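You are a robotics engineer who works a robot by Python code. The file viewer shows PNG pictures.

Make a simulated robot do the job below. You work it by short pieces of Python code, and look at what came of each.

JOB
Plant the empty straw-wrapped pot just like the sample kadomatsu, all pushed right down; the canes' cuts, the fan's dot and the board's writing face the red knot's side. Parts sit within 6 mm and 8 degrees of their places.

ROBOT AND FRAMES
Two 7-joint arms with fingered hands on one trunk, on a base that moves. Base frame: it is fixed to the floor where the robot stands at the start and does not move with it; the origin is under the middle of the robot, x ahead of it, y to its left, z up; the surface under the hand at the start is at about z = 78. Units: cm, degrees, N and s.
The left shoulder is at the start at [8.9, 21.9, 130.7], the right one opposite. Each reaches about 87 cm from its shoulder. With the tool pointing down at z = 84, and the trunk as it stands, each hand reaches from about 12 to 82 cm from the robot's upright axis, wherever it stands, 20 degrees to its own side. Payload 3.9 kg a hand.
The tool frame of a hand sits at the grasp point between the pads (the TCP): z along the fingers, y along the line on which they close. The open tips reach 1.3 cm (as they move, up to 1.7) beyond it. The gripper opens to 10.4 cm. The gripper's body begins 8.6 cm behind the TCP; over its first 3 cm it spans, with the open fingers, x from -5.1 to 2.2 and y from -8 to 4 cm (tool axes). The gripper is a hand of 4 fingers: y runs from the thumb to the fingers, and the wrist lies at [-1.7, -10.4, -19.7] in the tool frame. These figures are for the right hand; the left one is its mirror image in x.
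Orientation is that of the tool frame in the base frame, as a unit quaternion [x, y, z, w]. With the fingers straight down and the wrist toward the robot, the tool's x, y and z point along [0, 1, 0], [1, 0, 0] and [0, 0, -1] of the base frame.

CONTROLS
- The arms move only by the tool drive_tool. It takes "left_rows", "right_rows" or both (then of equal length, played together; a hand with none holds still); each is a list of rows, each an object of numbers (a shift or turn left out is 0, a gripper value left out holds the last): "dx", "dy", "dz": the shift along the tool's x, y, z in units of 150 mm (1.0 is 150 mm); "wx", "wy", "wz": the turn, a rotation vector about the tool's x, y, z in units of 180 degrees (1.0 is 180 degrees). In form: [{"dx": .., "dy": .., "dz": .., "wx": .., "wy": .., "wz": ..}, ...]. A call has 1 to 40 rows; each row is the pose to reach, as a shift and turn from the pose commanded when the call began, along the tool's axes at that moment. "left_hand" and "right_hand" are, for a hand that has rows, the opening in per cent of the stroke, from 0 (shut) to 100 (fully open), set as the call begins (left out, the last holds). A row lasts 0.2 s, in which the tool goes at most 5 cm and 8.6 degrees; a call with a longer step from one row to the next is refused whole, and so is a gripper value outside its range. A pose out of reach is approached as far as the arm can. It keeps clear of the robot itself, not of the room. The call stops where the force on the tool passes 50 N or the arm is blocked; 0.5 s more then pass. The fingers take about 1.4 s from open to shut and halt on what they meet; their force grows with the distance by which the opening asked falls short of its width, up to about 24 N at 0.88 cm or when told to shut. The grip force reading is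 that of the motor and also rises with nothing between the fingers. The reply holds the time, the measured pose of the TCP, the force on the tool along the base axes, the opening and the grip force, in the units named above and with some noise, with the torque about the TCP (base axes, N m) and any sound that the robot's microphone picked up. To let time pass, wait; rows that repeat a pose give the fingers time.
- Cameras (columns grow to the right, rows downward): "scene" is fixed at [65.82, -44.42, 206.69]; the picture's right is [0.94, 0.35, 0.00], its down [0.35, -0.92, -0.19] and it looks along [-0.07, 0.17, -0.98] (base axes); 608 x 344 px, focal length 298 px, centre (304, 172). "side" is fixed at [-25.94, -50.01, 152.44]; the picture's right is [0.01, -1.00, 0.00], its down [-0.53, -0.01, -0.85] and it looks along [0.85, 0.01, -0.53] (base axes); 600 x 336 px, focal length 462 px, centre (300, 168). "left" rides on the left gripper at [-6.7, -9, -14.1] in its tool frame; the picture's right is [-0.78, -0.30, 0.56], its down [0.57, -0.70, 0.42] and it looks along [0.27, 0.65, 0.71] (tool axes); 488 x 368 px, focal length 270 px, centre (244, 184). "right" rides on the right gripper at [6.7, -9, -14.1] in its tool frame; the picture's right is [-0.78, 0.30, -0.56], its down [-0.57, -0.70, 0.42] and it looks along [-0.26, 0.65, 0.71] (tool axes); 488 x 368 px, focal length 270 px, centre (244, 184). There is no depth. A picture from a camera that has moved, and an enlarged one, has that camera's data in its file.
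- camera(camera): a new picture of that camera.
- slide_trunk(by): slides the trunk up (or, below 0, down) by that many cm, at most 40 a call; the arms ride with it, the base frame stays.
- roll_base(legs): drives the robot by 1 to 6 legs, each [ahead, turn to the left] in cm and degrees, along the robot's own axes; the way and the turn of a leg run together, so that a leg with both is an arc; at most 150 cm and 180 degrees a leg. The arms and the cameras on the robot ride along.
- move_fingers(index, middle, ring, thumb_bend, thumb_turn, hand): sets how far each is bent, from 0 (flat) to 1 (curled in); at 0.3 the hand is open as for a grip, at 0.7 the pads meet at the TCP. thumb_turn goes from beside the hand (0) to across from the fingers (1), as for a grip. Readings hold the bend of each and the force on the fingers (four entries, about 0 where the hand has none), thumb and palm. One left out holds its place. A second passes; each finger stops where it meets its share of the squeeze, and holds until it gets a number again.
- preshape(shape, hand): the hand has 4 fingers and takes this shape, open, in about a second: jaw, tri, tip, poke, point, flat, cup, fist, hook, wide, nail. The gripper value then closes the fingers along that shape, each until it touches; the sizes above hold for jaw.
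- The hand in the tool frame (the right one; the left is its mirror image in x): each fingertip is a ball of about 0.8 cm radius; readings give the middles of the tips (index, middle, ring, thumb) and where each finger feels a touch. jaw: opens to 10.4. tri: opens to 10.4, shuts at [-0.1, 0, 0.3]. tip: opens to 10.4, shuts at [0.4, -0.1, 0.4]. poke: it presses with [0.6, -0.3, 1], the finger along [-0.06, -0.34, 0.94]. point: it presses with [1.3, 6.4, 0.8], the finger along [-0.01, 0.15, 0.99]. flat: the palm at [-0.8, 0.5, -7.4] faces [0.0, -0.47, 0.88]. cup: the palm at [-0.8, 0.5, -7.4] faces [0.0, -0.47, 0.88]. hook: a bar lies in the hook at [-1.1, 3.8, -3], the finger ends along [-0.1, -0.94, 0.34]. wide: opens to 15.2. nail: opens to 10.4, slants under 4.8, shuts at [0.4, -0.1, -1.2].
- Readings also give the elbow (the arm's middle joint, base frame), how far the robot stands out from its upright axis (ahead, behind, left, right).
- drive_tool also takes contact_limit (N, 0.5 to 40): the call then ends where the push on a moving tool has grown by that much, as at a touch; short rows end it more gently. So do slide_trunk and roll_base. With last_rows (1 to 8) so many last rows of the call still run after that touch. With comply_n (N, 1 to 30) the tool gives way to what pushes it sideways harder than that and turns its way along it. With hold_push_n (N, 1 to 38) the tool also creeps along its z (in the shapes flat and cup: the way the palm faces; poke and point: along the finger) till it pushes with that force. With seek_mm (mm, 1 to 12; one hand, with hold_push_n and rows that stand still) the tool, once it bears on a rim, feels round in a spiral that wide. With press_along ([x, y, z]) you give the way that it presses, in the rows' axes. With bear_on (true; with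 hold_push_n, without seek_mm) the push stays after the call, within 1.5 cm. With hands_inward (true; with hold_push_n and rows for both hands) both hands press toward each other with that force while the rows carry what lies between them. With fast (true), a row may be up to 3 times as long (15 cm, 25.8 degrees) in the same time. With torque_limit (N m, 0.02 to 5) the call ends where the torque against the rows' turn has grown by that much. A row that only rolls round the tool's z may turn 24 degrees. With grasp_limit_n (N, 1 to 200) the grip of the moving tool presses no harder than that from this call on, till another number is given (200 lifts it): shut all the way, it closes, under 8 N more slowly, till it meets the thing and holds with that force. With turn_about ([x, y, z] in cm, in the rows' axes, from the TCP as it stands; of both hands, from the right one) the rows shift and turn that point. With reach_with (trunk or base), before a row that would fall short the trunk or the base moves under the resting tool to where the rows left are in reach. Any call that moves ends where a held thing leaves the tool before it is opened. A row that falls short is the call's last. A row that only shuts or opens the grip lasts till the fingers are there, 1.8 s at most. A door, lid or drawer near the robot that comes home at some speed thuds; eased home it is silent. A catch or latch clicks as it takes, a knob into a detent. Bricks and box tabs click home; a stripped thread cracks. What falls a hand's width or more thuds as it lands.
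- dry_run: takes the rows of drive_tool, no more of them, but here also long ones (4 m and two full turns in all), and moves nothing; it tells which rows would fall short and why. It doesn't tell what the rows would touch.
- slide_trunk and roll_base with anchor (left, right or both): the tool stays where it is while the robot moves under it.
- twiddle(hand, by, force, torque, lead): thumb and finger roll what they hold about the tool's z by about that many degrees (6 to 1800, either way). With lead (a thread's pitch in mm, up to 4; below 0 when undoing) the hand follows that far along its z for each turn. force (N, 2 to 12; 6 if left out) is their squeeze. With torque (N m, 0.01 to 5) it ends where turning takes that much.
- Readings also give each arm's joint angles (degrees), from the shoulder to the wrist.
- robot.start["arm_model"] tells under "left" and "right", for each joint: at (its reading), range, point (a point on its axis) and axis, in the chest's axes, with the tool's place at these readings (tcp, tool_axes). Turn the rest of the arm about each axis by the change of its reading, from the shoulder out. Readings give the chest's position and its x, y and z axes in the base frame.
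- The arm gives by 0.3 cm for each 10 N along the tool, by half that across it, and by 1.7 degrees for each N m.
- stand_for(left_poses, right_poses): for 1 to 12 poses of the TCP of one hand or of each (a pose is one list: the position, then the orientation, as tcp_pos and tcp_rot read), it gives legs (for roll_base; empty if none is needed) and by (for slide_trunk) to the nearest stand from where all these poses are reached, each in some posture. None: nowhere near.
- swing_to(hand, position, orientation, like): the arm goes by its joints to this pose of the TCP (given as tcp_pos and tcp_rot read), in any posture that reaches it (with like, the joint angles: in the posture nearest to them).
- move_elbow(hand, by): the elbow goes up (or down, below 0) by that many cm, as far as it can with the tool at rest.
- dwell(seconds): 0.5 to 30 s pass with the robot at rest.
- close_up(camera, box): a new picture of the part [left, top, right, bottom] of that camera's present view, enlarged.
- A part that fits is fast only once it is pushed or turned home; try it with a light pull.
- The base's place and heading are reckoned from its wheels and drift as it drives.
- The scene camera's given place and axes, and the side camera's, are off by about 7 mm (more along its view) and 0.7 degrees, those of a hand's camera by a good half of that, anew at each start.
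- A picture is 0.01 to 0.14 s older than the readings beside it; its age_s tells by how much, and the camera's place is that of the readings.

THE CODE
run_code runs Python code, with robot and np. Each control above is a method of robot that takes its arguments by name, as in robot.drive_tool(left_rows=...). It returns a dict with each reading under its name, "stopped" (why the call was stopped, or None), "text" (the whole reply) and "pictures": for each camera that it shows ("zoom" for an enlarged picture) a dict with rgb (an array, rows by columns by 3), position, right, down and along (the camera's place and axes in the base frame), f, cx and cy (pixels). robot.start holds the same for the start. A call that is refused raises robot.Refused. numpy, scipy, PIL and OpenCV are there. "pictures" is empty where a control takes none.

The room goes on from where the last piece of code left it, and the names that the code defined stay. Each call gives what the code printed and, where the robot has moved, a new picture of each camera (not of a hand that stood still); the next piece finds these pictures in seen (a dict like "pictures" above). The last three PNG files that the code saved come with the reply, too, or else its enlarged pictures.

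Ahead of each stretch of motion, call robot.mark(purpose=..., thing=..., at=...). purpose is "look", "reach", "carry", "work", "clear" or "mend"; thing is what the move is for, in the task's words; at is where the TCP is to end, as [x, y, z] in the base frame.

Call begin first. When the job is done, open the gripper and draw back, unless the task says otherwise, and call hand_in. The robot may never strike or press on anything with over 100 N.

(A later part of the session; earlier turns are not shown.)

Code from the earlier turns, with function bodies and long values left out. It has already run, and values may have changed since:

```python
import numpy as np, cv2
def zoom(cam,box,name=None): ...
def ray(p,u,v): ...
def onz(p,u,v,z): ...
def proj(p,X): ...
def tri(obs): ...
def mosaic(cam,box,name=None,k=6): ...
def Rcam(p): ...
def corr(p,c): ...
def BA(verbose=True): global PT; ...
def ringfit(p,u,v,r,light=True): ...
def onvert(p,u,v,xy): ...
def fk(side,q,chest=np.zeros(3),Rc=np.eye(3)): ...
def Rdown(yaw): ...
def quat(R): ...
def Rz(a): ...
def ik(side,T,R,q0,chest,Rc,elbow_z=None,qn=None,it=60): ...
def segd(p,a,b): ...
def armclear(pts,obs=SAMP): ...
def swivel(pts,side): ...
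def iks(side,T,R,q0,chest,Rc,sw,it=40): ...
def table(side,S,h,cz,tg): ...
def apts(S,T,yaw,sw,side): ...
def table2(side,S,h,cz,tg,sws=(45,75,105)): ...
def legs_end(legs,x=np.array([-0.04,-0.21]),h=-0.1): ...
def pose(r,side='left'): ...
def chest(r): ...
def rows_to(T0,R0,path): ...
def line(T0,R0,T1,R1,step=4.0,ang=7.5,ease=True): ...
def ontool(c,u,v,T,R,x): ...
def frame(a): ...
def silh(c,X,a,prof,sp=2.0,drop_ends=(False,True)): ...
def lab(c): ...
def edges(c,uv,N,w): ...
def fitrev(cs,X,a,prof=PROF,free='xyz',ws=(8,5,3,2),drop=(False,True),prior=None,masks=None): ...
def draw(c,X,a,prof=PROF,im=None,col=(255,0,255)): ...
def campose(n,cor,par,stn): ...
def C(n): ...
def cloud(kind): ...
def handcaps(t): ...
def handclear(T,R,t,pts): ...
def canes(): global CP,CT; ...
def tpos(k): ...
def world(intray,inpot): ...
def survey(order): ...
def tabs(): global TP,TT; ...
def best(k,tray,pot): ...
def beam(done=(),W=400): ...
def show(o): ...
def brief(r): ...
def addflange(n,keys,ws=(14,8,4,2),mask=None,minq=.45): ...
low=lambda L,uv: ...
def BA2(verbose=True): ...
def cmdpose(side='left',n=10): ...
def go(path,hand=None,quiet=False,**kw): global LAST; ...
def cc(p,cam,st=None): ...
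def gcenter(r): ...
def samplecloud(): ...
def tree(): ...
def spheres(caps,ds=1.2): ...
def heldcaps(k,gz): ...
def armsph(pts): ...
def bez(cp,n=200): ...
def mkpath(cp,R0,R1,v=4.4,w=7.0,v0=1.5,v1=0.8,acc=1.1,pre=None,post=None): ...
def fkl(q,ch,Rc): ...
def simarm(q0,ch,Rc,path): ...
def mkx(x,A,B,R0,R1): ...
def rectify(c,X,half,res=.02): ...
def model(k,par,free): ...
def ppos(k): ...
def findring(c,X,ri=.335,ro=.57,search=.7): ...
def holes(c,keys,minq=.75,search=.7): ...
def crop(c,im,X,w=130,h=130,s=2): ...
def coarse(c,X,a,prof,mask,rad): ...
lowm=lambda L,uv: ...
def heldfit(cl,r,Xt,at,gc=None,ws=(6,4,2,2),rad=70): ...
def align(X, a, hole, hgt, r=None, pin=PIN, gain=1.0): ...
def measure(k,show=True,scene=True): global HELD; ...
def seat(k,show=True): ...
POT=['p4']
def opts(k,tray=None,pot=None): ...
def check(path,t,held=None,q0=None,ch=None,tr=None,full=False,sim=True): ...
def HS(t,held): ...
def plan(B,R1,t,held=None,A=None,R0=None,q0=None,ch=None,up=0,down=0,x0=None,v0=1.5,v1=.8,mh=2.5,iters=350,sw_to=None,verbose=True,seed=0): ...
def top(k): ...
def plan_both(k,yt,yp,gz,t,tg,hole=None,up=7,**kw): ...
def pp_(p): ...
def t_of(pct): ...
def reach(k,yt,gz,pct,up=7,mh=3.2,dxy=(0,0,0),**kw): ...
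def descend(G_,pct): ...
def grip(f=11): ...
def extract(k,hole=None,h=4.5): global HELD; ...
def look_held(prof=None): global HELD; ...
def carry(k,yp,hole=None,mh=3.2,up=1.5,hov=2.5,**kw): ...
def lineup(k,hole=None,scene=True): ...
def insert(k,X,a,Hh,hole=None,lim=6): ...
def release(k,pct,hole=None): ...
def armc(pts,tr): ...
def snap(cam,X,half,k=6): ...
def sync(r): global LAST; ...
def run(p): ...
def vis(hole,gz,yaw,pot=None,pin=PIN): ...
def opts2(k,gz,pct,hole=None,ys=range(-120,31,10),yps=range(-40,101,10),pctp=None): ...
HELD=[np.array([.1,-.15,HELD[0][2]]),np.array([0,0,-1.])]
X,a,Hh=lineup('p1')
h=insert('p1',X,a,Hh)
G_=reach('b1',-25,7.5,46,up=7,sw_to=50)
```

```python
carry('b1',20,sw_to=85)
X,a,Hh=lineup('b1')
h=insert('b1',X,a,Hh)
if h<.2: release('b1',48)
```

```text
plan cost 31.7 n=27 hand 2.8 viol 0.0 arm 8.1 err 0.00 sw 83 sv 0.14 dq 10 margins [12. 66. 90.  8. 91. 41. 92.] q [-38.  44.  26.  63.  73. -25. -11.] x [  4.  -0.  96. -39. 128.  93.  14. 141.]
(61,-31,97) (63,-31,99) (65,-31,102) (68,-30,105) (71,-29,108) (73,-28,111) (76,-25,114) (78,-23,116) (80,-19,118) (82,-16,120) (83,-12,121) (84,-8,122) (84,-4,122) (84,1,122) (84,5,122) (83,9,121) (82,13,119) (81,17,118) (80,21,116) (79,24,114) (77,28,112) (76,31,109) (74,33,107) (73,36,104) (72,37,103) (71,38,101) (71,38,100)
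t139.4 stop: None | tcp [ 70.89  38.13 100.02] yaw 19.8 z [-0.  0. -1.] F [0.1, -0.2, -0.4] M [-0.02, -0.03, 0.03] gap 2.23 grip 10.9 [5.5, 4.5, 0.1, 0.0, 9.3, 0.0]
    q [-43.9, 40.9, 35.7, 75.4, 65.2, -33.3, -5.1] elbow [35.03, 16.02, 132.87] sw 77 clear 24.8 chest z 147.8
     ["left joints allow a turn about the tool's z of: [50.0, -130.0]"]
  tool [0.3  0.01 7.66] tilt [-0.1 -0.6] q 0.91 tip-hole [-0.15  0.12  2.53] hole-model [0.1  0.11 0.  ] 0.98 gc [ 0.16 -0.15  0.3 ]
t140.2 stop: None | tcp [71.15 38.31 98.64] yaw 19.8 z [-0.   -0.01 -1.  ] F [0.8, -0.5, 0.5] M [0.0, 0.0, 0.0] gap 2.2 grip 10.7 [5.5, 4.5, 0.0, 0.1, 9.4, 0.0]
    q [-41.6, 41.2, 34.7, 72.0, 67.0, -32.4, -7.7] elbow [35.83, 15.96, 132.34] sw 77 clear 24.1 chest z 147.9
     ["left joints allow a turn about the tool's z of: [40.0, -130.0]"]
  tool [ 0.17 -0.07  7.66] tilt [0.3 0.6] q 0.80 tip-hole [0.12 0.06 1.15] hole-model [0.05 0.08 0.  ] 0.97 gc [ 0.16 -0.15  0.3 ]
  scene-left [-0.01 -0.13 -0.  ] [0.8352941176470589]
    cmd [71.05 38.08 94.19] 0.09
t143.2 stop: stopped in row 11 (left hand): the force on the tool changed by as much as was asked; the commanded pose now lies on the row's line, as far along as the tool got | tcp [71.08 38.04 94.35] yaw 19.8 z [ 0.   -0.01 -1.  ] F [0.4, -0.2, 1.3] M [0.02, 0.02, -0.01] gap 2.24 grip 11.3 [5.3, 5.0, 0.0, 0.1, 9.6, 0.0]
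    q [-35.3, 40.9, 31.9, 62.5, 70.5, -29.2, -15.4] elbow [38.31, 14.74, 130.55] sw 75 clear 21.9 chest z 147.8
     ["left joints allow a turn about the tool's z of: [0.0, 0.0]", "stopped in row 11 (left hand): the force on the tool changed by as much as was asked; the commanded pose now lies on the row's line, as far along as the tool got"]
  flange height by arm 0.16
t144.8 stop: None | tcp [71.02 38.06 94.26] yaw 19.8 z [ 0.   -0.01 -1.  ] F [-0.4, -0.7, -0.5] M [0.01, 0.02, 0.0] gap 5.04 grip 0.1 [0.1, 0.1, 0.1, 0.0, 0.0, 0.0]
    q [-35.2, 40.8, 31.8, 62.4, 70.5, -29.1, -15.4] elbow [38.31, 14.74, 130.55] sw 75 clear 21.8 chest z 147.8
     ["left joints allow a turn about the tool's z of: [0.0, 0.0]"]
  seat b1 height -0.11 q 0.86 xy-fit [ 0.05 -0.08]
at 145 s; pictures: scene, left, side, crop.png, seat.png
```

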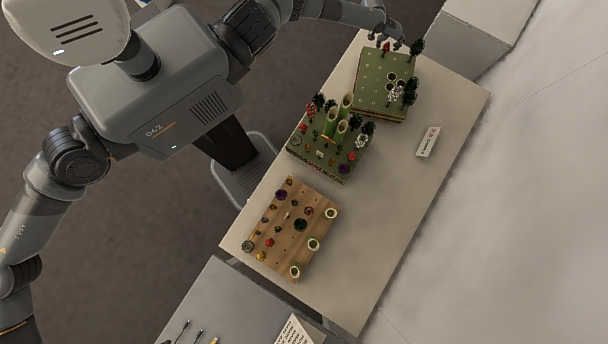

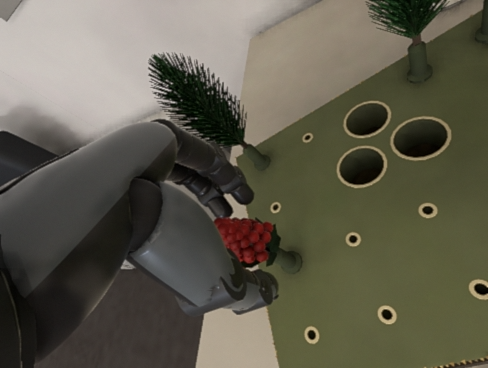

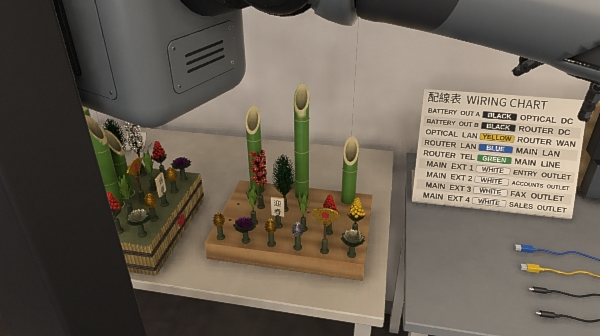

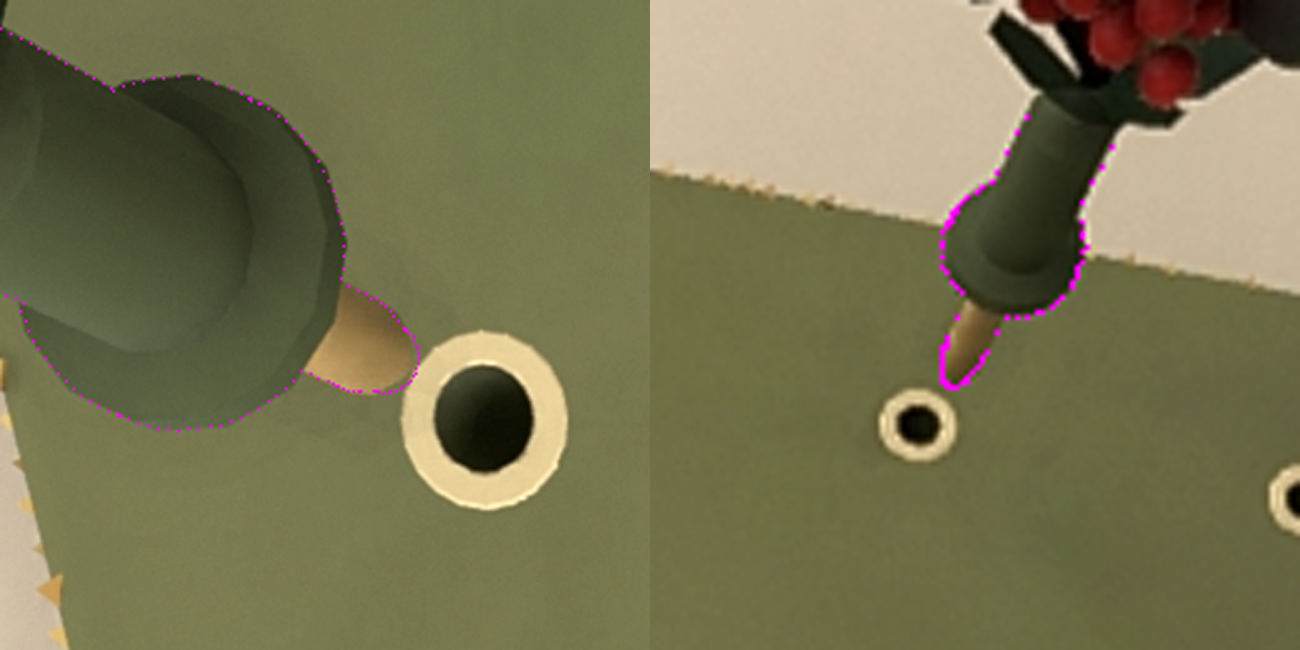

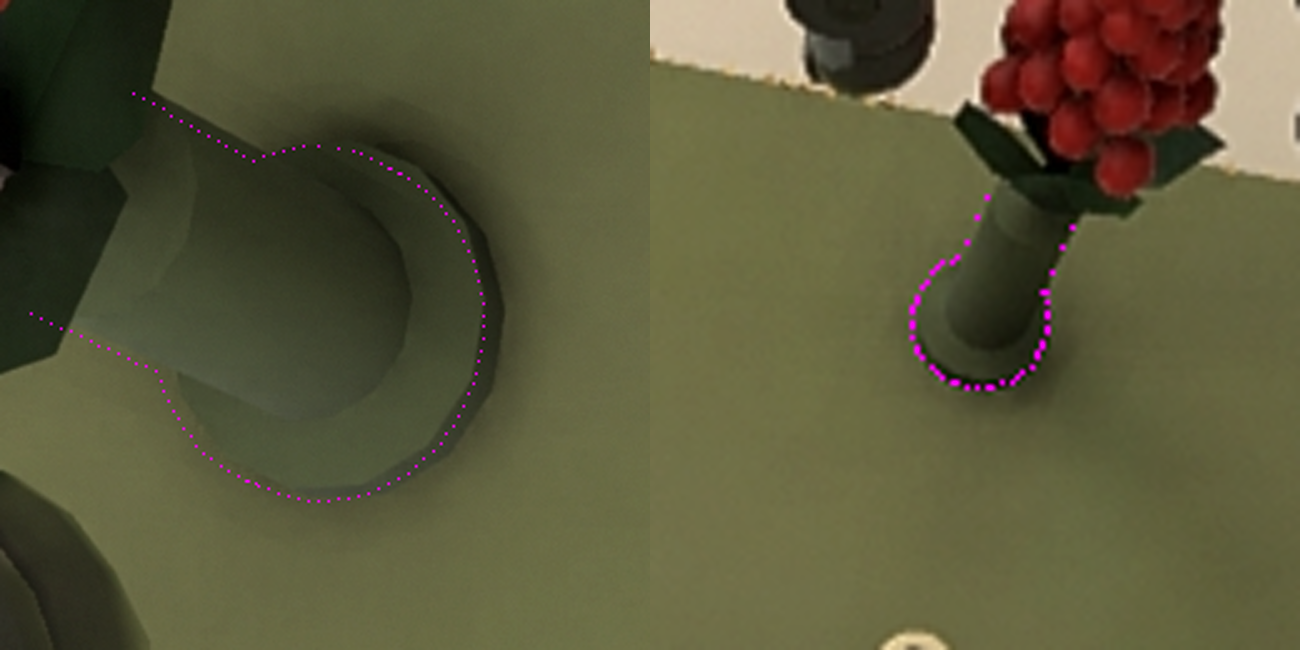

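```python
YP=np.arange(-40,101,10); tabs()
c_,o=beam(done=tuple(POT),W=200); print(c_,o); show(o)
opts2('rp',12.5,48); opts2('g1',5.3,40)
```

```text
2.4919582537394445 ('p4', 'wp', 'p3', 'p1', 'b1', 'rp', 'l1', 'pc', 'b2', 'g2', 'p2', 'g1', 'board', 'l2', 'fan', 'cS', 'cM', 'wc', 'cT')
p4 [  1.4 -50.    9.   10. ]
wp [  1.3 -20.    2.3  90. ]
p3 [  0.5 -60.    2.6  10. ]
p1 [ 1.4 10.   9.  10. ]
b1 [  2.2 -30.    4.   10. ]
rp [  0.4 -50.    2.3  90. ]
l1 [  2.2 -10.    2.  -30. ]
pc [  2.3 -30.    3.4  10. ]
b2 [  1.7 -40.    1.9 100. ]
g2 [ 1.7 10.   2.2 10. ]
p2 [  1.3  10.    1.  -30. ]
g1 [  7.6 -50.    2.   90. ]
board [  3.1 -10.    1.7   0. ]
l2 [  3.4 -50.    2.3  40. ]
fan [  4.8 -10.    2.6   0. ]
cS [ 5.  10.   0.8 30. ]
cM [ 6.5 10.   2.7 30. ]
wc [   1.3 -110.     0.7   70. ]
cT [ 9.  10.   1.8 30. ]
rp tray -120:-0.7 -110:-0.7 -100:-0.8 -90:-0.6 -80:-0.7 -70:-0.6 -60:-0.1 -50:0.3 -40:0.4 -30:0.4 -20:0.5 -10:-0.1 0:-0.3 10:-0.2 20:0.4 30:0.8
rp pot  -40:-0.0/v1.5 -30:-0.3/v1.4 -20:-0.8/v1.4 -10:-0.7/v1.6 0:-0.7/v2.0 10:-0.8/v2.3 20:-0.6/v2.6 30:-0.7/v3.0 40:-0.6/v3.3 50:-0.1/v3.7 60:0.3/v3.8 70:1.0/v3.7 80:1.6/v3.4 90:2.2/v3.1 100:2.8/v2.5
g1 tray -120:-0.4 -110:-0.3 -100:-0.1 -90:-0.1 -80:-0.3 -70:-0.1 -60:0.0 -50:0.5 -40:0.9 -30:1.4 -20:1.9 -10:2.4 0:2.8 10:2.3 20:1.8 30:1.4
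g1 pot  -40:2.6/v6.5 -30:2.5/v6.7 -20:2.2/v6.9 -10:1.8/v7.2 0:1.5/v7.5 10:1.5/v7.7 20:1.6/v7.7 30:1.2/v7.7 40:1.0/v7.5 50:1.1/v7.2 60:1.5/v6.9 70:1.7/v6.7 80:1.7/v6.3 90:1.9/v6.1 100:2.3/v6.0
at 145 s; pictures: none, as the robot has not moved
```

```python
opts2('rp',13.0,45,ys=range(-55,-10,5),yps=range(70,101,10))
G_=reach('rp',-25,13.0,45,up=6,sw_to=50)
descend(G_,45); grip(); extract('rp')
```

```text
rp tray -55:0.3 -50:0.5 -45:0.4 -40:0.4 -35:0.3 -30:0.4 -25:0.6 -20:0.5 -15:0.2
rp pot  70:1.0/v3.7 80:1.6/v3.4 90:2.2/v3.1 100:2.7/v2.5
plan cost 32.3 n=26 hand 0.4 viol 0.0 arm 6.4 err 0.01 sw 38 sv 0.44 dq 10 margins [14. 57. 89.  8. 96. 31. 95.] q [  4.  34. -58. 104. -16. -63.  77.] x [  5.  13.  86.  -9. 124.  93. -24. 126.]
(71,38,96) (71,38,99) (72,36,103) (73,33,105) (74,29,107) (75,25,109) (76,21,111) (77,17,112) (78,13,114) (79,9,115) (80,5,116) (81,1,117) (81,-3,118) (81,-8,119) (81,-12,120) (81,-16,120) (80,-21,120) (79,-25,119) (77,-28,117) (74,-31,116) (72,-34,113) (70,-36,110) (68,-37,107) (67,-37,105) (67,-37,103) (67,-37,102)
t150.5 stop: None | tcp [ 66.78 -37.52 101.55] yaw -24.9 z [ 0.  0. -1.] F [0.6, -0.6, 0.9] M [-0.02, -0.01, 0.0] gap 5.06 grip 0.0 [0.0, 0.0, 0.1, 0.0, 0.0, 0.0]
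    q [2.1, 35.1, -53.7, 114.1, -12.9, -70.9, 70.4] elbow [50.61, 2.31, 122.81] sw 36 clear 6.0 chest z 147.8
     ["left joints allow a turn about the tool's z of: [280.0, -80.0]"]
t153.3 stop: None | tcp [ 66.62 -37.54  95.71] yaw -24.9 z [ 0.  0. -1.] F [-0.1, -1.1, -0.6] M [0.0, -0.01, 0.02] gap 4.66 grip 0.0 [0.1, 0.0, 0.0, 0.0, 0.0, 0.0]
    q [1.6, 32.0, -55.4, 103.0, -17.0, -62.6, 73.9] elbow [49.48, 1.31, 122.12] sw 35 clear 6.0 chest z 147.8
     ["left joints allow a turn about the tool's z of: [80.0, -80.0]"]
t155.1 stop: None | tcp [ 66.63 -37.54  95.73] yaw -24.9 z [ 0.  0. -1.] F [-0.3, -0.2, 0.3] M [-0.02, 0.0, 0.05] gap 3.04 grip 10.8 [4.8, 4.8, 0.0, 0.0, 9.2, 0.1]
    q [1.6, 32.1, -55.4, 103.1, -17.0, -62.6, 73.9] elbow [49.85, 1.18, 122.09] sw 35 clear 5.9 chest z 147.8
     ["left joints allow a turn about the tool's z of: [80.0, -80.0]"]
  tips [[-0.94, 2.27, 0.46], [1.08, 2.24, 0.3], [3.04, -0.75, -6.11], [-0.03, -2.4, 0.3]] touch [[-0.7, 1.68, 0.49], [1.0, 1.67, 0.28], None, [0.22, -1.85, 0.28]] (array([0.04, 0.04, 0.35]), np.float64(2.437650594490019))
  held0 [ 0.08  0.06 12.88]
t157.3 stop: None | tcp [ 66.73 -37.61 100.35] yaw -24.9 z [ 0.  0. -1.] F [1.2, -0.4, -0.3] M [0.01, 0.02, 0.0] gap 3.04 grip 10.8 [4.7, 5.0, 0.0, 0.0, 9.2, 0.0]
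    q [2.0, 34.3, -54.1, 111.7, -13.9, -69.2, 71.1] elbow [50.52, 2.28, 122.55] sw 35 clear 6.1 chest z 147.8
     ["left joints allow a turn about the tool's z of: [280.0, -90.0]"]
  left-cam tool [ 0.39 -0.16 12.88] [-0.01  0.02 -1.  ] 0.92 | fixed [ 0.49  0.1  13.13] [-0.01  0.03 -1.  ] [0.74 0.9 ] gc [0.04 0.04 0.35]
at 157 s; pictures: scene, left, side, held.png
```

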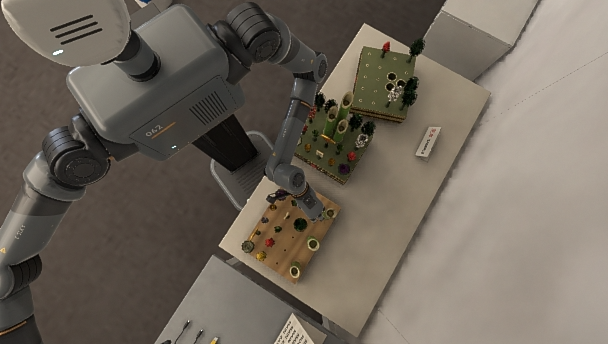

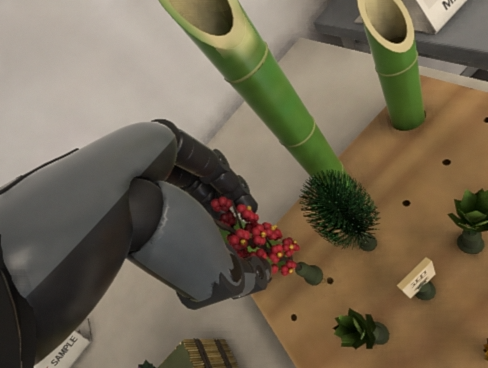

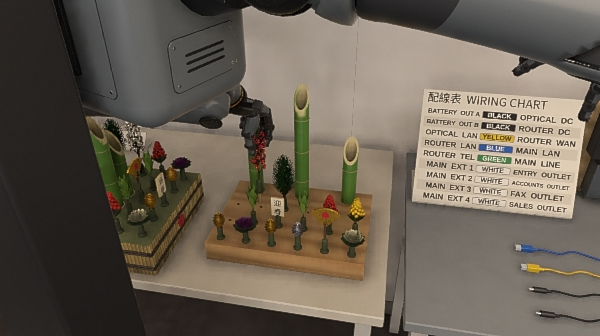

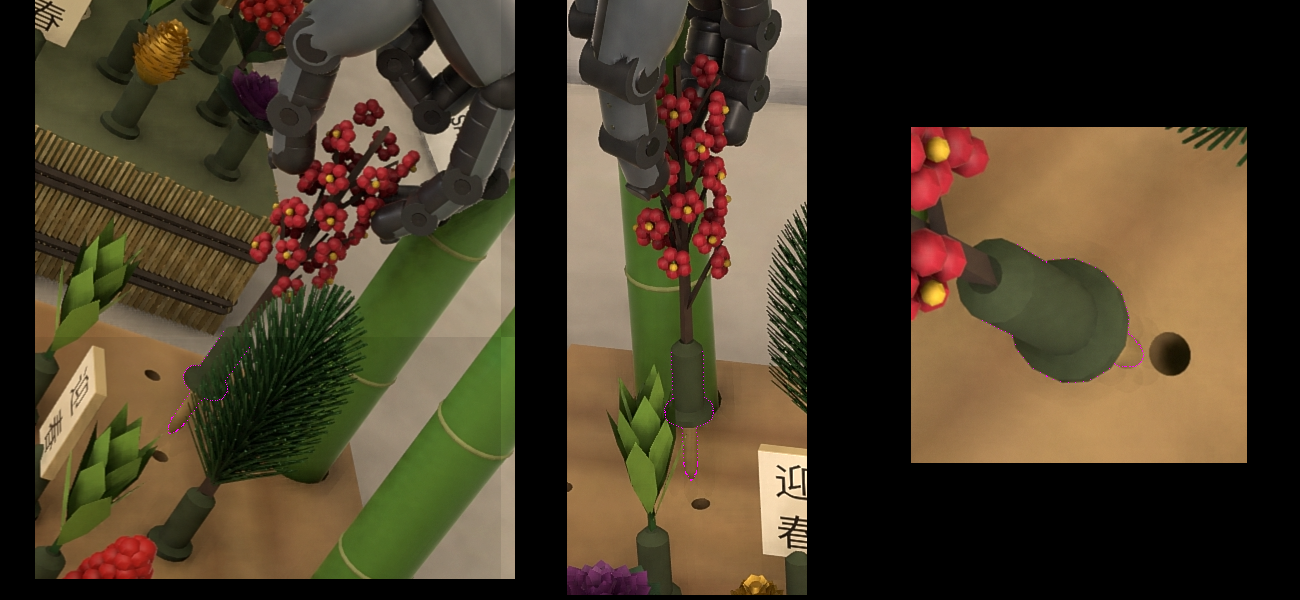

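```python
HELD=[np.array([.2,-.1,HELD[0][2]]),np.array([0,0,-1.])]
carry('rp',80,sw_to=80)
X,a,Hh=lineup('rp')
h=insert('rp',X,a,Hh)
if h<.2: release('rp',50)
```

```text
plan cost 40.1 n=26 hand 1.4 viol 0.3 arm 7.3 err 0.00 sw 54 sv 0.34 dq 8 margins [ 34.  58.  94.   5. 142.  24.  92.] q [-22.  42.  28.  62.  12. -58.  80.] x [ 23.  22.  76. -10. 103. 101.   2. 127.]
(67,-37,102) (67,-37,105) (67,-36,109) (68,-34,112) (70,-30,113) (72,-26,114) (74,-22,115) (76,-19,116) (78,-15,116) (79,-11,117) (81,-7,118) (82,-3,118) (83,2,119) (84,6,120) (84,10,121) (84,14,121) (84,19,121) (83,23,121) (82,27,120) (81,31,119) (79,34,117) (78,37,114) (77,38,111) (77,39,108) (77,39,106) (77,39,105)
t162.9 stop: None | tcp [ 76.59  39.33 105.13] yaw 79.9 z [ 0.  0. -1.] F [-0.9, 0.5, 0.4] M [-0.02, 0.01, 0.01] gap 3.06 grip 10.9 [5.2, 4.6, 0.1, 0.0, 9.1, 0.0]
    q [-26.7, 42.8, 33.8, 73.2, 14.6, -66.7, 76.7] elbow [42.32, 13.82, 129.5] sw 55 clear 16.5 chest z 147.9
     ["left joints allow a turn about the tool's z of: [100.0, -60.0]"]
  tool [ 0.22 -0.16 12.88] tilt [0.8 0.2] q 0.90 tip-hole [-0.26  0.07  2.42] hole-model [ 0.01 -0.15  0.  ] 0.98 gc [0.05 0.04 0.38]
t163.6 stop: None | tcp [ 76.71  39.26 104.03] yaw 79.8 z [ 0.02 -0.   -1.  ] F [0.1, -0.6, -0.6] M [-0.01, 0.01, 0.01] gap 3.06 grip 11.1 [4.8, 5.3, 0.0, 0.0, 9.7, 0.0]
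    q [-26.1, 41.9, 33.1, 71.8, 13.8, -64.2, 77.5] elbow [42.19, 13.24, 129.15] sw 54 clear 16.0 chest z 147.9
     ["left joints allow a turn about the tool's z of: [60.0, -60.0]"]
  tool [ 0.39 -0.09 12.88] tilt [-0.3  0.5] q 0.94 tip-hole [ 0.03 -0.17  1.32] hole-model [-0.03  0.06  0.  ] 0.89 gc [0.16 0.04 0.37]
  scene-left [ 0.02 -0.12  0.  ] [0.8238636363636364]
    cmd [76.77 39.37 99.26] 0.11
t166.7 stop: stopped in row 11 (left hand): the force on the tool changed by as much as was asked; the commanded pose now lies on the row's line, as far along as the tool got | tcp [76.75 39.39 99.44] yaw 79.8 z [ 0.02 -0.   -1.  ] F [-0.3, 0.2, 1.2] M [-0.07, 0.01, -0.01] gap 2.97 grip 11.0 [4.8, 4.7, 0.0, 0.0, 9.4, 0.0]
    q [-21.3, 41.3, 29.6, 61.8, 11.3, -57.5, 78.6] elbow [44.03, 12.22, 128.08] sw 52 clear 14.1 chest z 147.8
     ["left joints allow a turn about the tool's z of: [50.0, -50.0]", "stopped in row 11 (left hand): the force on the tool changed by as much as was asked; the commanded pose now lies on the row's line, as far along as the tool got"]
  flange height by arm 0.03
t168.0 stop: None | tcp [76.79 39.31 99.23] yaw 79.8 z [ 0.02 -0.   -1.  ] F [-0.5, 0.4, 0.6] M [0.03, 0.01, 0.02] gap 5.11 grip 0.0 [0.0, 0.0, 0.1, 0.0, 0.0, 0.0]
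    q [-21.4, 41.1, 29.6, 61.9, 11.0, -57.4, 78.8] elbow [43.66, 11.96, 127.99] sw 52 clear 14.1 chest z 147.8
     ["left joints allow a turn about the tool's z of: [50.0, -50.0]"]
  seat rp height 0.03 q 0.73 xy-fit [ 0.06 -0.01]
at 168 s; pictures: scene, left, side, crop.png, seat.png
```

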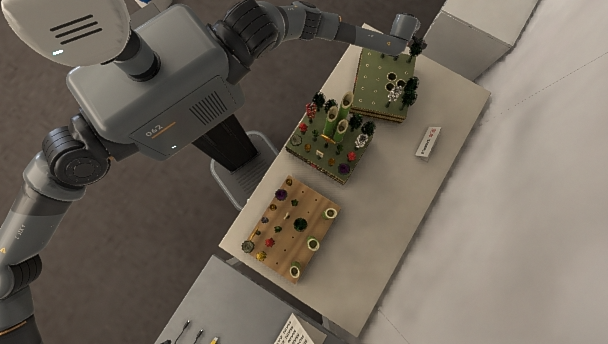

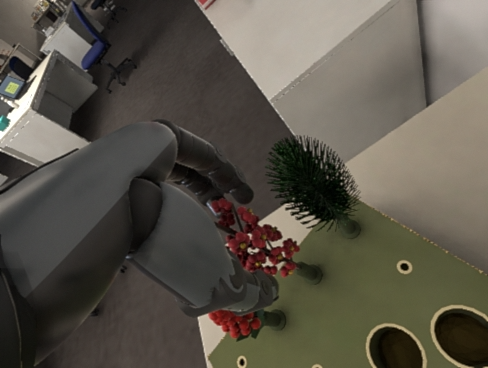

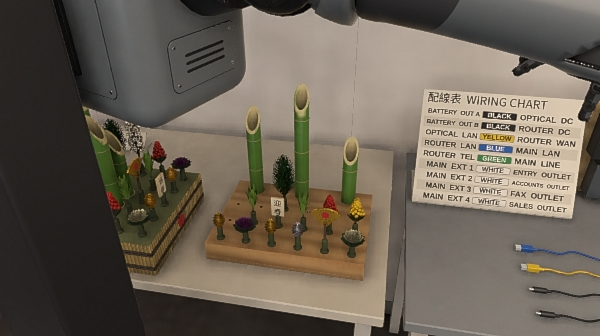

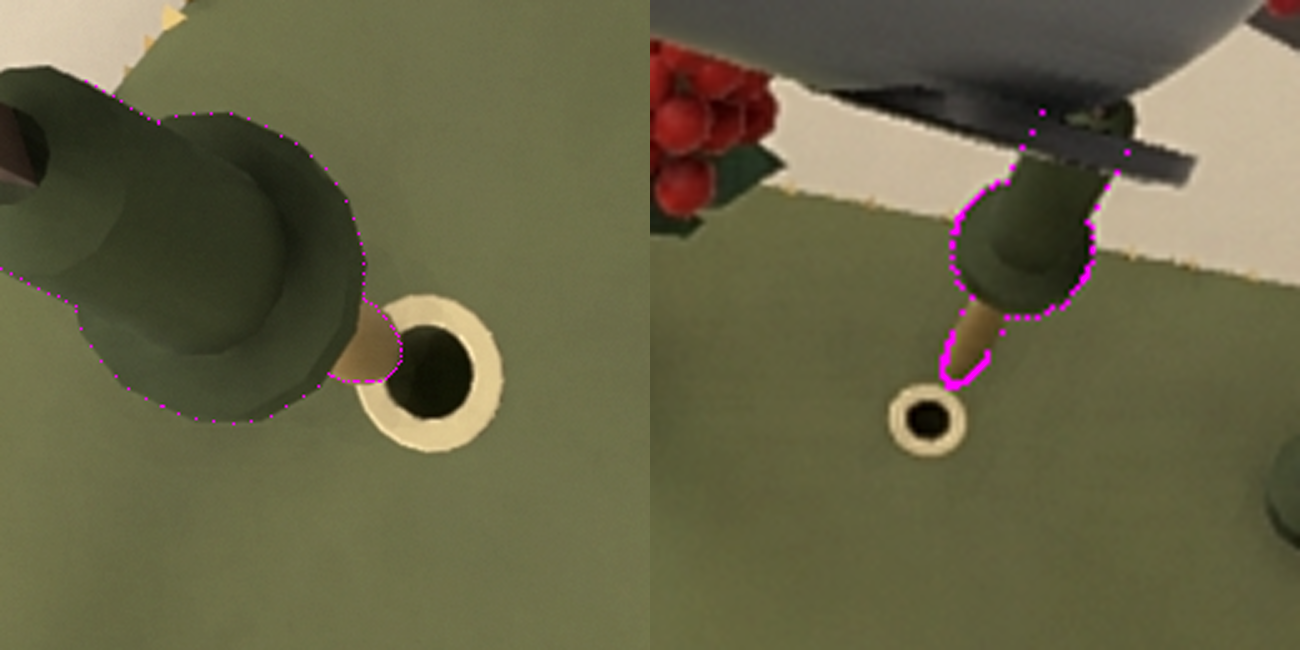

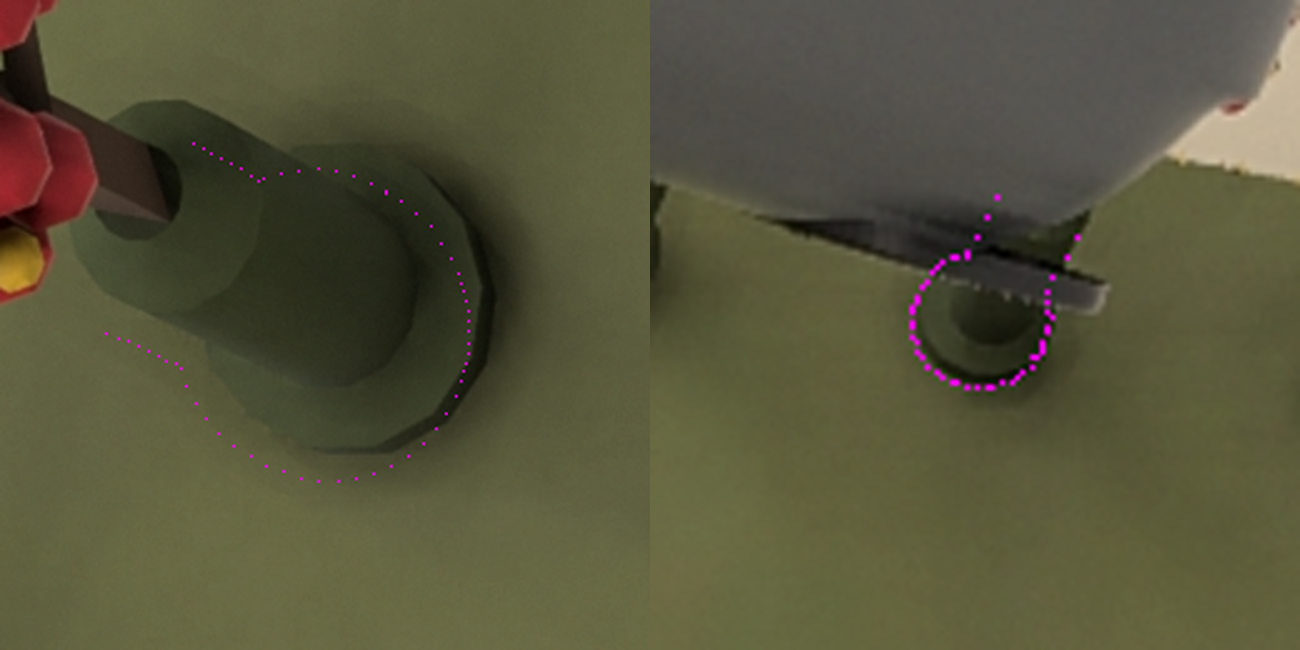

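```python
opts2('p2',12.3,53); opts2('l1',8.5,44); opts2('g1',5.3,40)
```

```text
p2 tray -120:0.7 -110:0.6 -100:0.3 -90:0.2 -80:0.3 -70:0.6 -60:-0.1 -50:-0.4 -40:-0.4 -30:0.1 -20:0.7 -10:0.7 0:0.9 10:1.3 20:1.8 30:2.2
p2 pot  -40:0.4/v2.4 -30:1.0/v3.3 -20:0.9/v3.6 -10:0.5/v3.6 0:0.4/v3.7 10:0.3/v3.7 20:0.2/v3.7 30:0.0/v3.7 40:-0.2/v3.7 50:-0.4/v3.9 60:-0.6/v3.9 70:-0.8/v3.9 80:-0.7/v3.9 90:-0.9/v3.7 100:-0.7/v3.7
l1 tray -120:0.2 -110:0.2 -100:0.5 -90:0.4 -80:0.4 -70:0.5 -60:0.8 -50:1.1 -40:1.7 -30:1.9 -20:1.9 -10:2.1 0:2.2 10:2.3 20:2.6 30:2.4
l1 pot  -40:1.5/v3.5 -30:2.0/v3.6 -20:1.6/v3.7 -10:1.2/v3.7 0:0.9/v3.8 10:0.9/v3.8 20:1.0/v3.9 30:0.6/v4.0 40:0.4/v4.3 50:0.5/v4.3 60:0.5/v4.3 70:0.0/v4.3 80:-0.4/v4.3 90:-0.4/v4.2 100:0.0/v4.0
g1 tray -120:-0.4 -110:-0.3 -100:-0.1 -90:-0.1 -80:-0.3 -70:-0.1 -60:0.0 -50:0.5 -40:0.9 -30:1.4 -20:1.9 -10:2.4 0:2.8 10:2.3 20:1.8 30:1.4
g1 pot  -40:2.6/v6.5 -30:2.5/v6.7 -20:2.2/v6.9 -10:1.8/v7.2 0:1.5/v7.5 10:1.5/v7.7 20:1.6/v7.7 30:1.2/v7.7 40:1.0/v7.5 50:1.1/v7.2 60:1.5/v6.9 70:1.7/v6.7 80:1.7/v6.3 90:1.9/v6.1 100:2.3/v6.0
at 168 s; pictures: none, as the robot has not moved
```

```python
opts2('p2',13.2,54,ys=range(0,31,5),yps=range(0,41,5))
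G_=reach('p2',15,13.2,54,up=6,sw_to=50)
descend(G_,54); grip(); extract('p2')
```

```text
p2 tray 0:0.9 5:1.1 10:1.3 15:1.5 20:1.8 25:2.0 30:2.2
p2 pot  0:1.1/v3.7 5:1.0/v3.7 10:1.0/v3.7 15:1.0/v3.7 20:0.9/v3.7 25:0.9/v3.7 30:0.8/v3.7 35:0.6/v3.7 40:0.5/v3.7
plan cost 40.6 n=29 hand 0.4 viol 0.0 arm 4.6 err 0.00 sw 35 sv 0.48 dq 8 margins [ 33.  41.  78.  16. 143.   4.  56.] q [ 21.  18. -69.  87.  -7. -95. 116.] x [ 40.  14.  88. -15. 116.  92. -33. 106.]
(77,39,101) (77,39,104) (77,39,109) (77,38,113) (77,37,117) (78,34,120) (78,31,123) (79,27,124) (80,22,125) (81,18,125) (81,14,125) (82,9,124) (82,5,123) (83,1,122) (83,-3,121) (83,-8,120) (83,-12,119) (83,-16,117) (82,-20,116) (81,-24,115) (80,-28,114) (78,-32,113) (76,-36,112) (73,-39,111) (70,-41,109) (67,-43,107) (66,-43,105) (66,-43,103) (66,-43,102)
t174.2 stop: None | tcp [ 65.9  -43.43 101.55] yaw 15.2 z [ 0.  0. -1.] F [0.1, 0.8, -0.2] M [-0.02, 0.02, 0.06] gap 5.14 grip 0.0 [0.1, 0.0, 0.0, 0.0, 0.0, 0.0]
    q [20.3, 18.2, -64.2, 96.0, -8.5, -102.2, 110.5] elbow [54.43, -10.07, 121.74] sw 32 clear 6.8 chest z 148.0
     ["left joints allow a turn about the tool's z of: [120.0, -30.0]"]
t176.8 stop: None | tcp [ 65.67 -43.36  96.04] yaw 15.2 z [ 0.  0. -1.] F [0.2, 0.7, -0.9] M [0.03, 0.02, 0.02] gap 5.56 grip 0.1 [0.0, 0.1, 0.0, 0.1, 0.1, 0.1]
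    q [19.9, 16.7, -67.3, 86.6, -9.0, -94.5, 114.8] elbow [53.15, -10.54, 121.56] sw 33 clear 7.3 chest z 147.9
     ["left joints allow a turn about the tool's z of: [360.0, -60.0]"]
t178.6 stop: None | tcp [ 65.68 -43.37  96.09] yaw 15.2 z [-0.  0. -1.] F [-0.4, -0.7, 1.0] M [-0.01, 0.0, 0.0] gap 3.85 grip 4.9 [2.2, 2.2, 0.0, 0.1, 4.3, 0.1]
    q [19.9, 16.7, -67.3, 86.6, -9.0, -94.6, 114.8] elbow [53.15, -10.54, 121.56] sw 33 clear 7.3 chest z 147.9
     ["left joints allow a turn about the tool's z of: [360.0, -60.0]"]
t179.1 stop: None | tcp [ 65.67 -43.37  96.09] yaw 15.2 z [-0.  0. -1.] F [0.3, 0.3, 0.1] M [-0.01, 0.01, -0.01] gap 3.85 grip 5.3 [2.2, 2.3, 0.0, 0.0, 4.4, 0.0]
    q [19.9, 16.7, -67.3, 86.6, -9.0, -94.6, 114.8] elbow [53.15, -10.54, 121.56] sw 33 clear 7.3 chest z 147.9
t179.6 stop: None | tcp [ 65.67 -43.37  96.09] yaw 15.2 z [-0.  0. -1.] F [0.2, 0.4, 1.2] M [-0.03, 0.0, 0.02] gap 3.85 grip 5.2 [2.1, 2.2, 0.0, 0.0, 4.4, 0.0]
    q [19.9, 16.7, -67.3, 86.6, -9.0, -94.6, 114.8] elbow [53.15, -10.54, 121.56] sw 33 clear 7.3 chest z 147.9
t180.1 stop: None | tcp [ 65.67 -43.37  96.09] yaw 15.2 z [-0.  0. -1.] F [-0.6, 0.0, -0.4] M [0.0, 0.0, -0.01] gap 3.85 grip 4.9 [2.2, 2.2, 0.0, 0.0, 4.3, 0.0]
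    q [19.9, 16.7, -67.3, 86.7, -9.0, -94.6, 114.8] elbow [53.15, -10.54, 121.56] sw 33 clear 7.3 chest z 147.9
  tips [[-0.89, 2.62, 0.46], [1.12, 2.61, 0.42], [2.98, -0.63, -6.02], [-0.01, -2.87, 0.32]] touch [[-0.76, 2.1, 0.51], [0.94, 2.04, 0.73], None, [0.09, -2.34, 0.57]] (array([ 0.1 , -0.04,  0.4 ]), np.float64(2.8356552551462575))
  held0 [-0.09  0.05 13.24]
t182.4 stop: None | tcp [ 65.73 -43.47 100.67] yaw 15.2 z [-0.  0. -1.] F [-0.6, 0.4, -0.1] M [0.01, -0.01, 0.0] gap 3.86 grip 5.3 [2.2, 2.0, 0.0, 0.0, 4.1, 0.0]
    q [20.6, 18.4, -65.3, 94.9, -8.0, -101.1, 111.9] elbow [53.86, -9.85, 121.73] sw 33 clear 6.7 chest z 147.8
     ["left joints allow a turn about the tool's z of: [140.0, -40.0]"]
  left-cam tool [ 0.14 -0.14 13.24] [ 0.01 -0.   -1.  ] 0.90 | fixed [-0.11  0.2  13.42] [ 0.01  0.   -1.  ] [1.   0.99] gc [ 0.1  -0.04  0.4 ]
at 182 s; pictures: scene, left, side, held.png
```

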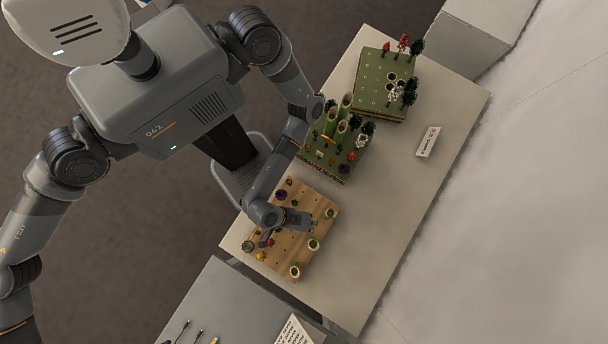

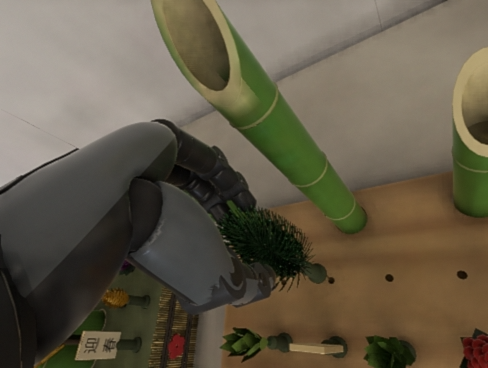

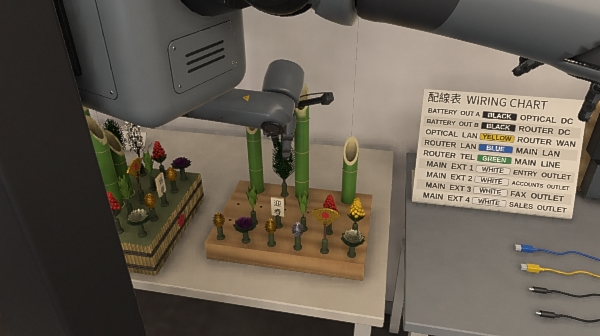

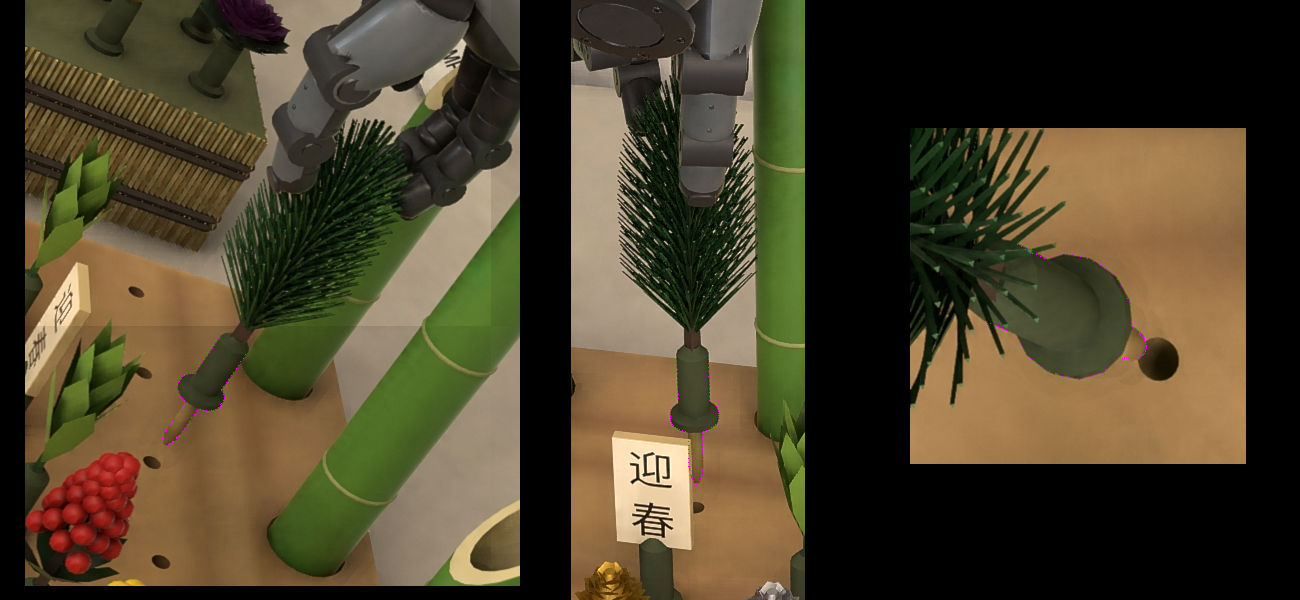

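```python
carry('p2',20,sw_to=85)
X,a,Hh=lineup('p2')
h=insert('p2',X,a,Hh,lim=5)
if h<.25: release('p2',55)
```

```text
plan cost 86.8 n=32 hand 1.0 viol 0.6 arm 6.2 err 0.00 sw 58 sv 0.21 dq 7 margins [ 31.  42.  82.  28. 111.  -9.  61.] q [-21.  47.  31.  60.  53. -38.   0.] x [ 51.  32. 110. -34.  98. 106.  -9. 116.]
(66,-43,102) (66,-43,105) (66,-43,109) (67,-43,113) (68,-43,117) (70,-42,120) (73,-41,123) (77,-39,124) (81,-37,124) (84,-34,123) (87,-32,122) (90,-28,121) (92,-25,121) (94,-21,120) (95,-17,120) (96,-13,120) (96,-8,120) (96,-4,120) (95,0,121) (95,4,121) (94,8,122) (93,12,122) (91,17,122) (90,21,122) (88,24,121) (87,28,120) (85,31,118) (84,33,114) (84,34,111) (84,35,109) (84,35,107) (84,35,106)
Traceback (most recent call last):
  File "code72", line 2, in <module>
    carry('p2',20,sw_to=85)
    ~~~~~^^^^^^^^^^^^^^^^^^
  File "code53", line 6, in carry
    assert o['viol']<.7 and o['arm'].min()>2.5 and o['err']<.3 and o['mg'].min()>3, 'plan poor'
           ^^^^^^^^^^^^^^^^^^^^^^^^^^^^^^^^^^^^^^^^^^^^^^^^^^^^^^^^^^^^^^^^^^^^^^^
AssertionError: plan poor
at 182 s; pictures: none, as the robot has not moved
```

```python
r=robot.move_elbow(hand='left',by=6); sync(r)
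carry('p2',20,sw_to=85)
X,a,Hh=lineup('p2')
h=insert('p2',X,a,Hh,lim=5)
if h<.25: release('p2',55)
```

```text
t183.6 stop: None | tcp [ 65.68 -43.48 100.72] yaw 14.7 z [ 0.  0. -1.] F [0.5, 0.0, -0.9] M [0.0, 0.0, -0.01] gap 3.86 grip 4.9 [2.2, 2.0, 0.1, 0.1, 4.0, 0.0]
    q [39.5, 28.2, -84.2, 99.8, 13.9, -100.3, 130.9] elbow [62.64, -11.34, 127.98] sw 60 clear 8.2 chest z 147.9
   cmd [ 65.69 -43.39 100.6 ] 0.08049382839853436
plan cost 62.2 n=30 hand 1.0 viol 0.1 arm 8.7 err 0.05 sw 81 sv 0.16 dq 15 margins [ 28.  51.  64.   7. 101.  -5.  42.] q [-27.  56.  16.  61.  63. -29.  10.] x [ 40.  -1.  92. -15. 120. 117.  15. 149.]
(66,-43,102) (66,-43,105) (66,-43,109) (67,-42,113) (68,-41,117) (70,-39,121) (72,-36,123) (74,-34,126) (77,-30,127) (79,-27,128) (82,-24,129) (84,-20,130) (86,-16,130) (89,-13,130) (90,-9,130) (92,-5,130) (94,-1,130) (95,4,129) (95,8,128) (96,12,127) (95,16,125) (95,20,123) (93,23,121) (92,26,118) (90,29,116) (88,31,113) (86,33,110) (85,34,108) (84,35,107) (84,35,106)
Traceback (most recent call last):
  File "code73", line 3, in <module>
    carry('p2',20,sw_to=85)
    ~~~~~^^^^^^^^^^^^^^^^^^
  File "code53", line 6, in carry
    assert o['viol']<.7 and o['arm'].min()>2.5 and o['err']<.3 and o['mg'].min()>3, 'plan poor'
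           ^^^^^^^^^^^^^^^^^^^^^^^^^^^^^^^^^^^^^^^^^^^^^^^^^^^^^^^^^^^^^^^^^^^^^^^
AssertionError: plan poor
at 184 s; pictures: scene, side
```

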